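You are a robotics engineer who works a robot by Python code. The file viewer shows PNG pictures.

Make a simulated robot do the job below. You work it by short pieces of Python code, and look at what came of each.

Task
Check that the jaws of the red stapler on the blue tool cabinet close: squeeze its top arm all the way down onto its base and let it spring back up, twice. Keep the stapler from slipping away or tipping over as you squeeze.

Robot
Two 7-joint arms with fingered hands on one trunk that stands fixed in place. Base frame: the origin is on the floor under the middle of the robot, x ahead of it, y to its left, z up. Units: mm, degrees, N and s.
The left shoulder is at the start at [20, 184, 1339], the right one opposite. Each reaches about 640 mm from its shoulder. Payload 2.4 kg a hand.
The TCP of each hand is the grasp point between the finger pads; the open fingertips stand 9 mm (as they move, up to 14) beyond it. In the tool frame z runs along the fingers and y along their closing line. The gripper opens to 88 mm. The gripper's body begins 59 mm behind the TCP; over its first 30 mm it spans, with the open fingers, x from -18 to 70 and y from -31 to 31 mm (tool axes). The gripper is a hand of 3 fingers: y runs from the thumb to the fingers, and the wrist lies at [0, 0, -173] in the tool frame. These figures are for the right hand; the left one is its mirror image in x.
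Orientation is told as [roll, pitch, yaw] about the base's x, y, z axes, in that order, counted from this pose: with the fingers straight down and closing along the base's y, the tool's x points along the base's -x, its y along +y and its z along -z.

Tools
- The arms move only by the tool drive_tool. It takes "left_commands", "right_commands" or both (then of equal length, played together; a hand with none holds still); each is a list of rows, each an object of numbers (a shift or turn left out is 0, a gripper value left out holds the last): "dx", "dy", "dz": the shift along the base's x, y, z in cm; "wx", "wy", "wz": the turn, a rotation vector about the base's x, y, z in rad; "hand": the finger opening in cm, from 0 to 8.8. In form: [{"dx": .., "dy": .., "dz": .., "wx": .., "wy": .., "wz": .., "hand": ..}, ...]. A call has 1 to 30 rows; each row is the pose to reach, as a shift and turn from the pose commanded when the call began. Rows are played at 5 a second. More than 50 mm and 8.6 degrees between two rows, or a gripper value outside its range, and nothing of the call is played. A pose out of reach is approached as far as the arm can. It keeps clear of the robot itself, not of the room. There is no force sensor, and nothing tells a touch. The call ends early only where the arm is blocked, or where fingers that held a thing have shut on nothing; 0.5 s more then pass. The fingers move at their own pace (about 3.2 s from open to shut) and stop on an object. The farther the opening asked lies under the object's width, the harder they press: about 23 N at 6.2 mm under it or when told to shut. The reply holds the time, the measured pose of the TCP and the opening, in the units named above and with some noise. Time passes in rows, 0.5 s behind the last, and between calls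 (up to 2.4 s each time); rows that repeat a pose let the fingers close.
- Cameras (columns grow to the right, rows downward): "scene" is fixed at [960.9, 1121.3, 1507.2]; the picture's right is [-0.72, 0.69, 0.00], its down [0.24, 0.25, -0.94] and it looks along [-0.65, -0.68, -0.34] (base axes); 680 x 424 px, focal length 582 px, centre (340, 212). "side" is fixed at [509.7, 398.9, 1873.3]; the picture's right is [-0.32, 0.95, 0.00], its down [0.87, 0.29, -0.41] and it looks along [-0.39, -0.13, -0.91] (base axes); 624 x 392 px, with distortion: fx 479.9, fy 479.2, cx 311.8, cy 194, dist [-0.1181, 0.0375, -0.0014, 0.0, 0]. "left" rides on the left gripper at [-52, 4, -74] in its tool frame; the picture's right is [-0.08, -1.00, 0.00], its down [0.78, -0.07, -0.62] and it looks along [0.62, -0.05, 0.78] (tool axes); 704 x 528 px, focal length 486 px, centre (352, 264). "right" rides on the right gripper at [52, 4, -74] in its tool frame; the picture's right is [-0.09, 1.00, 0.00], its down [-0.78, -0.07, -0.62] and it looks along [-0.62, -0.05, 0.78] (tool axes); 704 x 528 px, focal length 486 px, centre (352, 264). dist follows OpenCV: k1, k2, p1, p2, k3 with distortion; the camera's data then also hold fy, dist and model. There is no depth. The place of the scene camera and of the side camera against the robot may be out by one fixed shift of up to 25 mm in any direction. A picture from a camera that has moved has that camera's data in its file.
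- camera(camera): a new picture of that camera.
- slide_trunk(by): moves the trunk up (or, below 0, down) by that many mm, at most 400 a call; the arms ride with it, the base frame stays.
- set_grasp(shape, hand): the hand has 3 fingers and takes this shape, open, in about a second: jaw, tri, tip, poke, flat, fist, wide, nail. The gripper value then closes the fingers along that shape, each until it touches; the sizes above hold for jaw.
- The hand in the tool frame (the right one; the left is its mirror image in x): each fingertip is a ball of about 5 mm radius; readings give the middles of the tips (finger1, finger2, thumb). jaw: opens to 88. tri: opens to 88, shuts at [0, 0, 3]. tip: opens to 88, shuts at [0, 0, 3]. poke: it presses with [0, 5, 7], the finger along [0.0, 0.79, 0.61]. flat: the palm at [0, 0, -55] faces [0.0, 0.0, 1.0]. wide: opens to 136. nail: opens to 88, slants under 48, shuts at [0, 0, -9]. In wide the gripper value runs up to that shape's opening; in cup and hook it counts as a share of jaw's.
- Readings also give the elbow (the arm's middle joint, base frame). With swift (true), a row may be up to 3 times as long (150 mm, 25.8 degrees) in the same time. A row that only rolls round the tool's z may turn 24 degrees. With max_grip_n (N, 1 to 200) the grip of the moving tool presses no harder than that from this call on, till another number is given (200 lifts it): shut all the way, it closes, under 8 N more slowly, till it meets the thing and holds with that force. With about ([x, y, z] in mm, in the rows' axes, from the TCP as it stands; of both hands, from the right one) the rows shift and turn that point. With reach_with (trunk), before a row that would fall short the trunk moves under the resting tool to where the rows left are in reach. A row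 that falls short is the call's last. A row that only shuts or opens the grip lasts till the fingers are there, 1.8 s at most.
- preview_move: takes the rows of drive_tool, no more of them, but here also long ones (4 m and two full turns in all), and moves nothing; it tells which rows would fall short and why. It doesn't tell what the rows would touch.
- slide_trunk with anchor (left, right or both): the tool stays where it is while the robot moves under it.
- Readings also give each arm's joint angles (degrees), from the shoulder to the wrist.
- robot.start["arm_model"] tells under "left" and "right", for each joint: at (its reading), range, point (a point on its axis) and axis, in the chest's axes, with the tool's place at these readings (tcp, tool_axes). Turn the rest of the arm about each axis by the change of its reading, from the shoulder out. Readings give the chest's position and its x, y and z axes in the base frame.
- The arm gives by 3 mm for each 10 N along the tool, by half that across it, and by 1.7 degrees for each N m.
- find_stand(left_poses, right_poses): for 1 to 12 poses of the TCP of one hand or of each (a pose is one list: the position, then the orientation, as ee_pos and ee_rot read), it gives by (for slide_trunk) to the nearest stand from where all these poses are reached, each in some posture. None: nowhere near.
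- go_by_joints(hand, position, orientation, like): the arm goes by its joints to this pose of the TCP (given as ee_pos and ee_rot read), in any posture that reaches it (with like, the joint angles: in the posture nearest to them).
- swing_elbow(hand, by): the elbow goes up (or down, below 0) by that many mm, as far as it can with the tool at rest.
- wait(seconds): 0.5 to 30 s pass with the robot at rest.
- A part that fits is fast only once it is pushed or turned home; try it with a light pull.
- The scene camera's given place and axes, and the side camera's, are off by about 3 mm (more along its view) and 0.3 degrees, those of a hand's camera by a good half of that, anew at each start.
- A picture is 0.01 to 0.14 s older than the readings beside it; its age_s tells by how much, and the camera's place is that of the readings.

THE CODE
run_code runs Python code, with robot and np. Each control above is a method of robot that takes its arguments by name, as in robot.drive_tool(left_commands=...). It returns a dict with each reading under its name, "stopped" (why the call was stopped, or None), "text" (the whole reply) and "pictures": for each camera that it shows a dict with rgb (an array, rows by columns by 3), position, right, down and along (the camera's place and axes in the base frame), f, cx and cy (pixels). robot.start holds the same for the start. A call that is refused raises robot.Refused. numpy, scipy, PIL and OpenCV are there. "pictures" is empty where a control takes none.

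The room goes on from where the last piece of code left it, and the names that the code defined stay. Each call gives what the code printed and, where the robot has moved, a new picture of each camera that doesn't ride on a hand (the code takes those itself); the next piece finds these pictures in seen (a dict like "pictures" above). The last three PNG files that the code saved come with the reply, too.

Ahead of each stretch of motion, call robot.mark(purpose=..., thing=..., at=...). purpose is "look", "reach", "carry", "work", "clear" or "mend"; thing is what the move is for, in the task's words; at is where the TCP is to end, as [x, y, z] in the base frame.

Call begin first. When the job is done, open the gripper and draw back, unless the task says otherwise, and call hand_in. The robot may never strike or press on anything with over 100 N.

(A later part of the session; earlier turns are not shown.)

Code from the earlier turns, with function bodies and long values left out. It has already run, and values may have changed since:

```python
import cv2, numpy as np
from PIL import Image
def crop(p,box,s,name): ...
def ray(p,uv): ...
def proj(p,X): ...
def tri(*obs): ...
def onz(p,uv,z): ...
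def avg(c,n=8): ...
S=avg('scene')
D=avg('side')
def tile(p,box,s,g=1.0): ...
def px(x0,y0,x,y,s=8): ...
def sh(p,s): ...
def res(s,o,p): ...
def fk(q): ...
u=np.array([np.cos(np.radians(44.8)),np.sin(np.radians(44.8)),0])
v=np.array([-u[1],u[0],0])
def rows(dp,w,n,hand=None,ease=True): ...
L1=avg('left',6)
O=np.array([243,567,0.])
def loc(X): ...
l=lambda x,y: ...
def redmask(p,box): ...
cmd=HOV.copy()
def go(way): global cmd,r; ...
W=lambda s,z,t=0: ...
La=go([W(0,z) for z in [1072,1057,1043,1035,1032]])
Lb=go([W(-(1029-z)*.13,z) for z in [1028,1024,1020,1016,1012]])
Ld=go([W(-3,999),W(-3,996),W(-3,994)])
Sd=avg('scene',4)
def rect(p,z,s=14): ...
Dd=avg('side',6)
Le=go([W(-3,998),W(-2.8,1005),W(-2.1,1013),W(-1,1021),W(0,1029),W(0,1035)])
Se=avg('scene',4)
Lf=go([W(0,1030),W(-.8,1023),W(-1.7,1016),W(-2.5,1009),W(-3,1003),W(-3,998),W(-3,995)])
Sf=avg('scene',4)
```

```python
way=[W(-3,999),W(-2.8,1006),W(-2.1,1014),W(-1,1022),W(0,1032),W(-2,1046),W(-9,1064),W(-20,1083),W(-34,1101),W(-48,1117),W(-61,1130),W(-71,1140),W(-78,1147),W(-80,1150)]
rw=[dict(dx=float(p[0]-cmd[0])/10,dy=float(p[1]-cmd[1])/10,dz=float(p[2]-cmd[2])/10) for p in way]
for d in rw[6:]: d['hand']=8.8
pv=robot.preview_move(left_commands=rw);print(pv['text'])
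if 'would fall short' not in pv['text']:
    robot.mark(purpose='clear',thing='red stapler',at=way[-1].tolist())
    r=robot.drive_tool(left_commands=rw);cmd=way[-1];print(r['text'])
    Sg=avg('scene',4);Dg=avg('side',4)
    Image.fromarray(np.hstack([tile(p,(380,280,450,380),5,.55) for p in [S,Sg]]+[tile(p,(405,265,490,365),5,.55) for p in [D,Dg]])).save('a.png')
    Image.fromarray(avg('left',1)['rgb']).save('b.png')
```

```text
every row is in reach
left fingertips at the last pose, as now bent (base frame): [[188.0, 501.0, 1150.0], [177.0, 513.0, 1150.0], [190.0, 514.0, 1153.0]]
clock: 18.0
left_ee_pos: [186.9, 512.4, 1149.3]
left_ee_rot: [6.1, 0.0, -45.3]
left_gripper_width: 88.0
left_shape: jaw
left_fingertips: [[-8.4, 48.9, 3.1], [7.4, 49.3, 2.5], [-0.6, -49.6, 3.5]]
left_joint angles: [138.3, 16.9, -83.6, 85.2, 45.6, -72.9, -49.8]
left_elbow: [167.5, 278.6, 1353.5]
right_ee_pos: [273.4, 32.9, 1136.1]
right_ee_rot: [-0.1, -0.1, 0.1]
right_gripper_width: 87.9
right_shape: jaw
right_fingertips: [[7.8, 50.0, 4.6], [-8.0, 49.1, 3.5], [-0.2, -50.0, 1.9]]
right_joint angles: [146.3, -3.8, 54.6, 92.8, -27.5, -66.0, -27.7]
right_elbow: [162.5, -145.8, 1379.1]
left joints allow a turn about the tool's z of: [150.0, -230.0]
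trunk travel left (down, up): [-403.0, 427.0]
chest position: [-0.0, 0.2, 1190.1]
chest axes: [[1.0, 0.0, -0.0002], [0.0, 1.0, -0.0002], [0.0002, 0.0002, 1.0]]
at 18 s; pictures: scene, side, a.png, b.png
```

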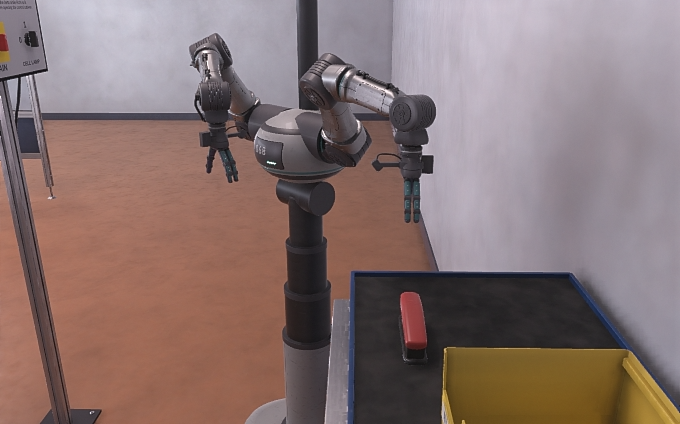

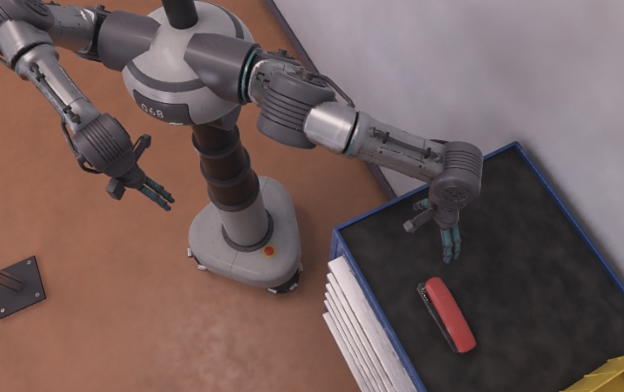

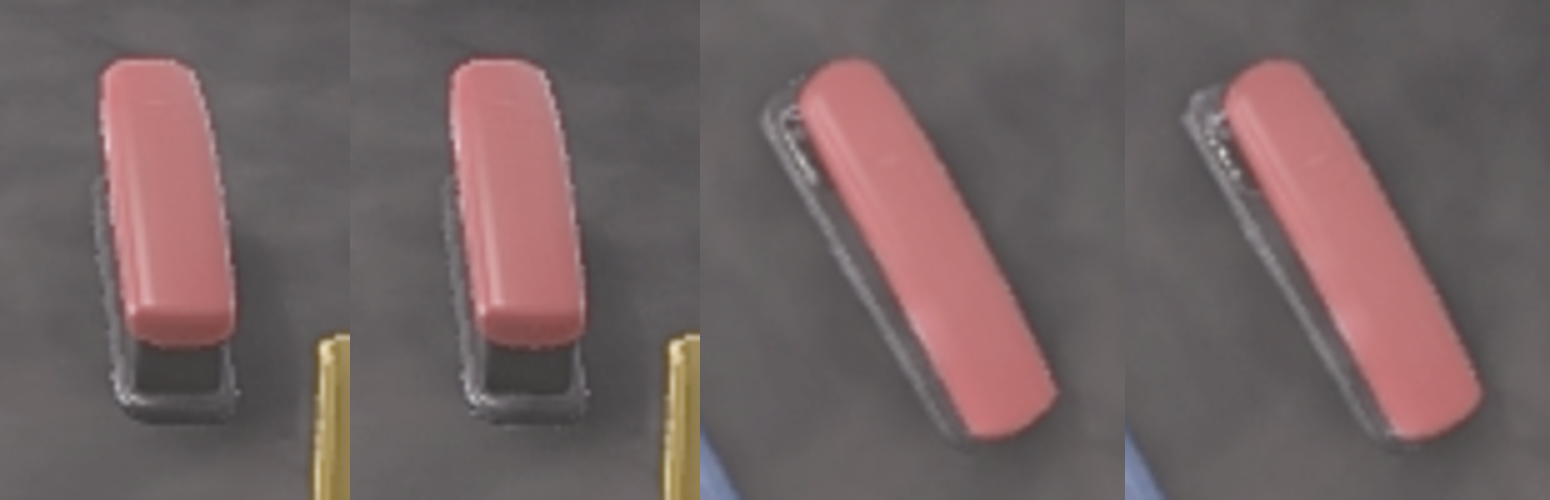

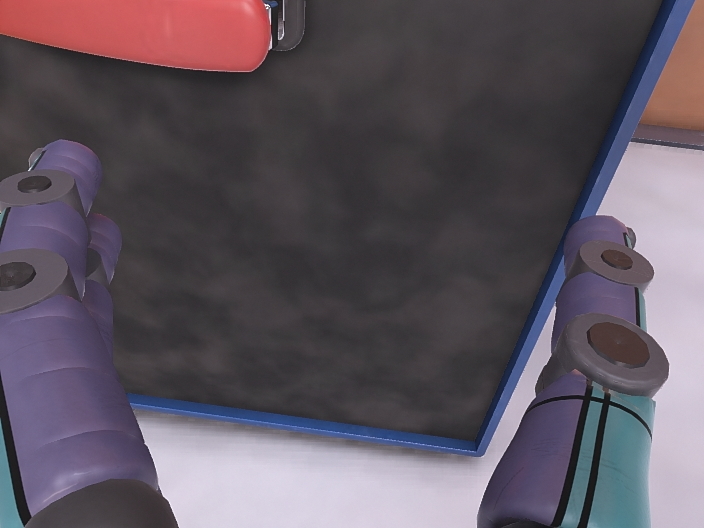

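Request:
hand_in()

```text
Handed in.
```

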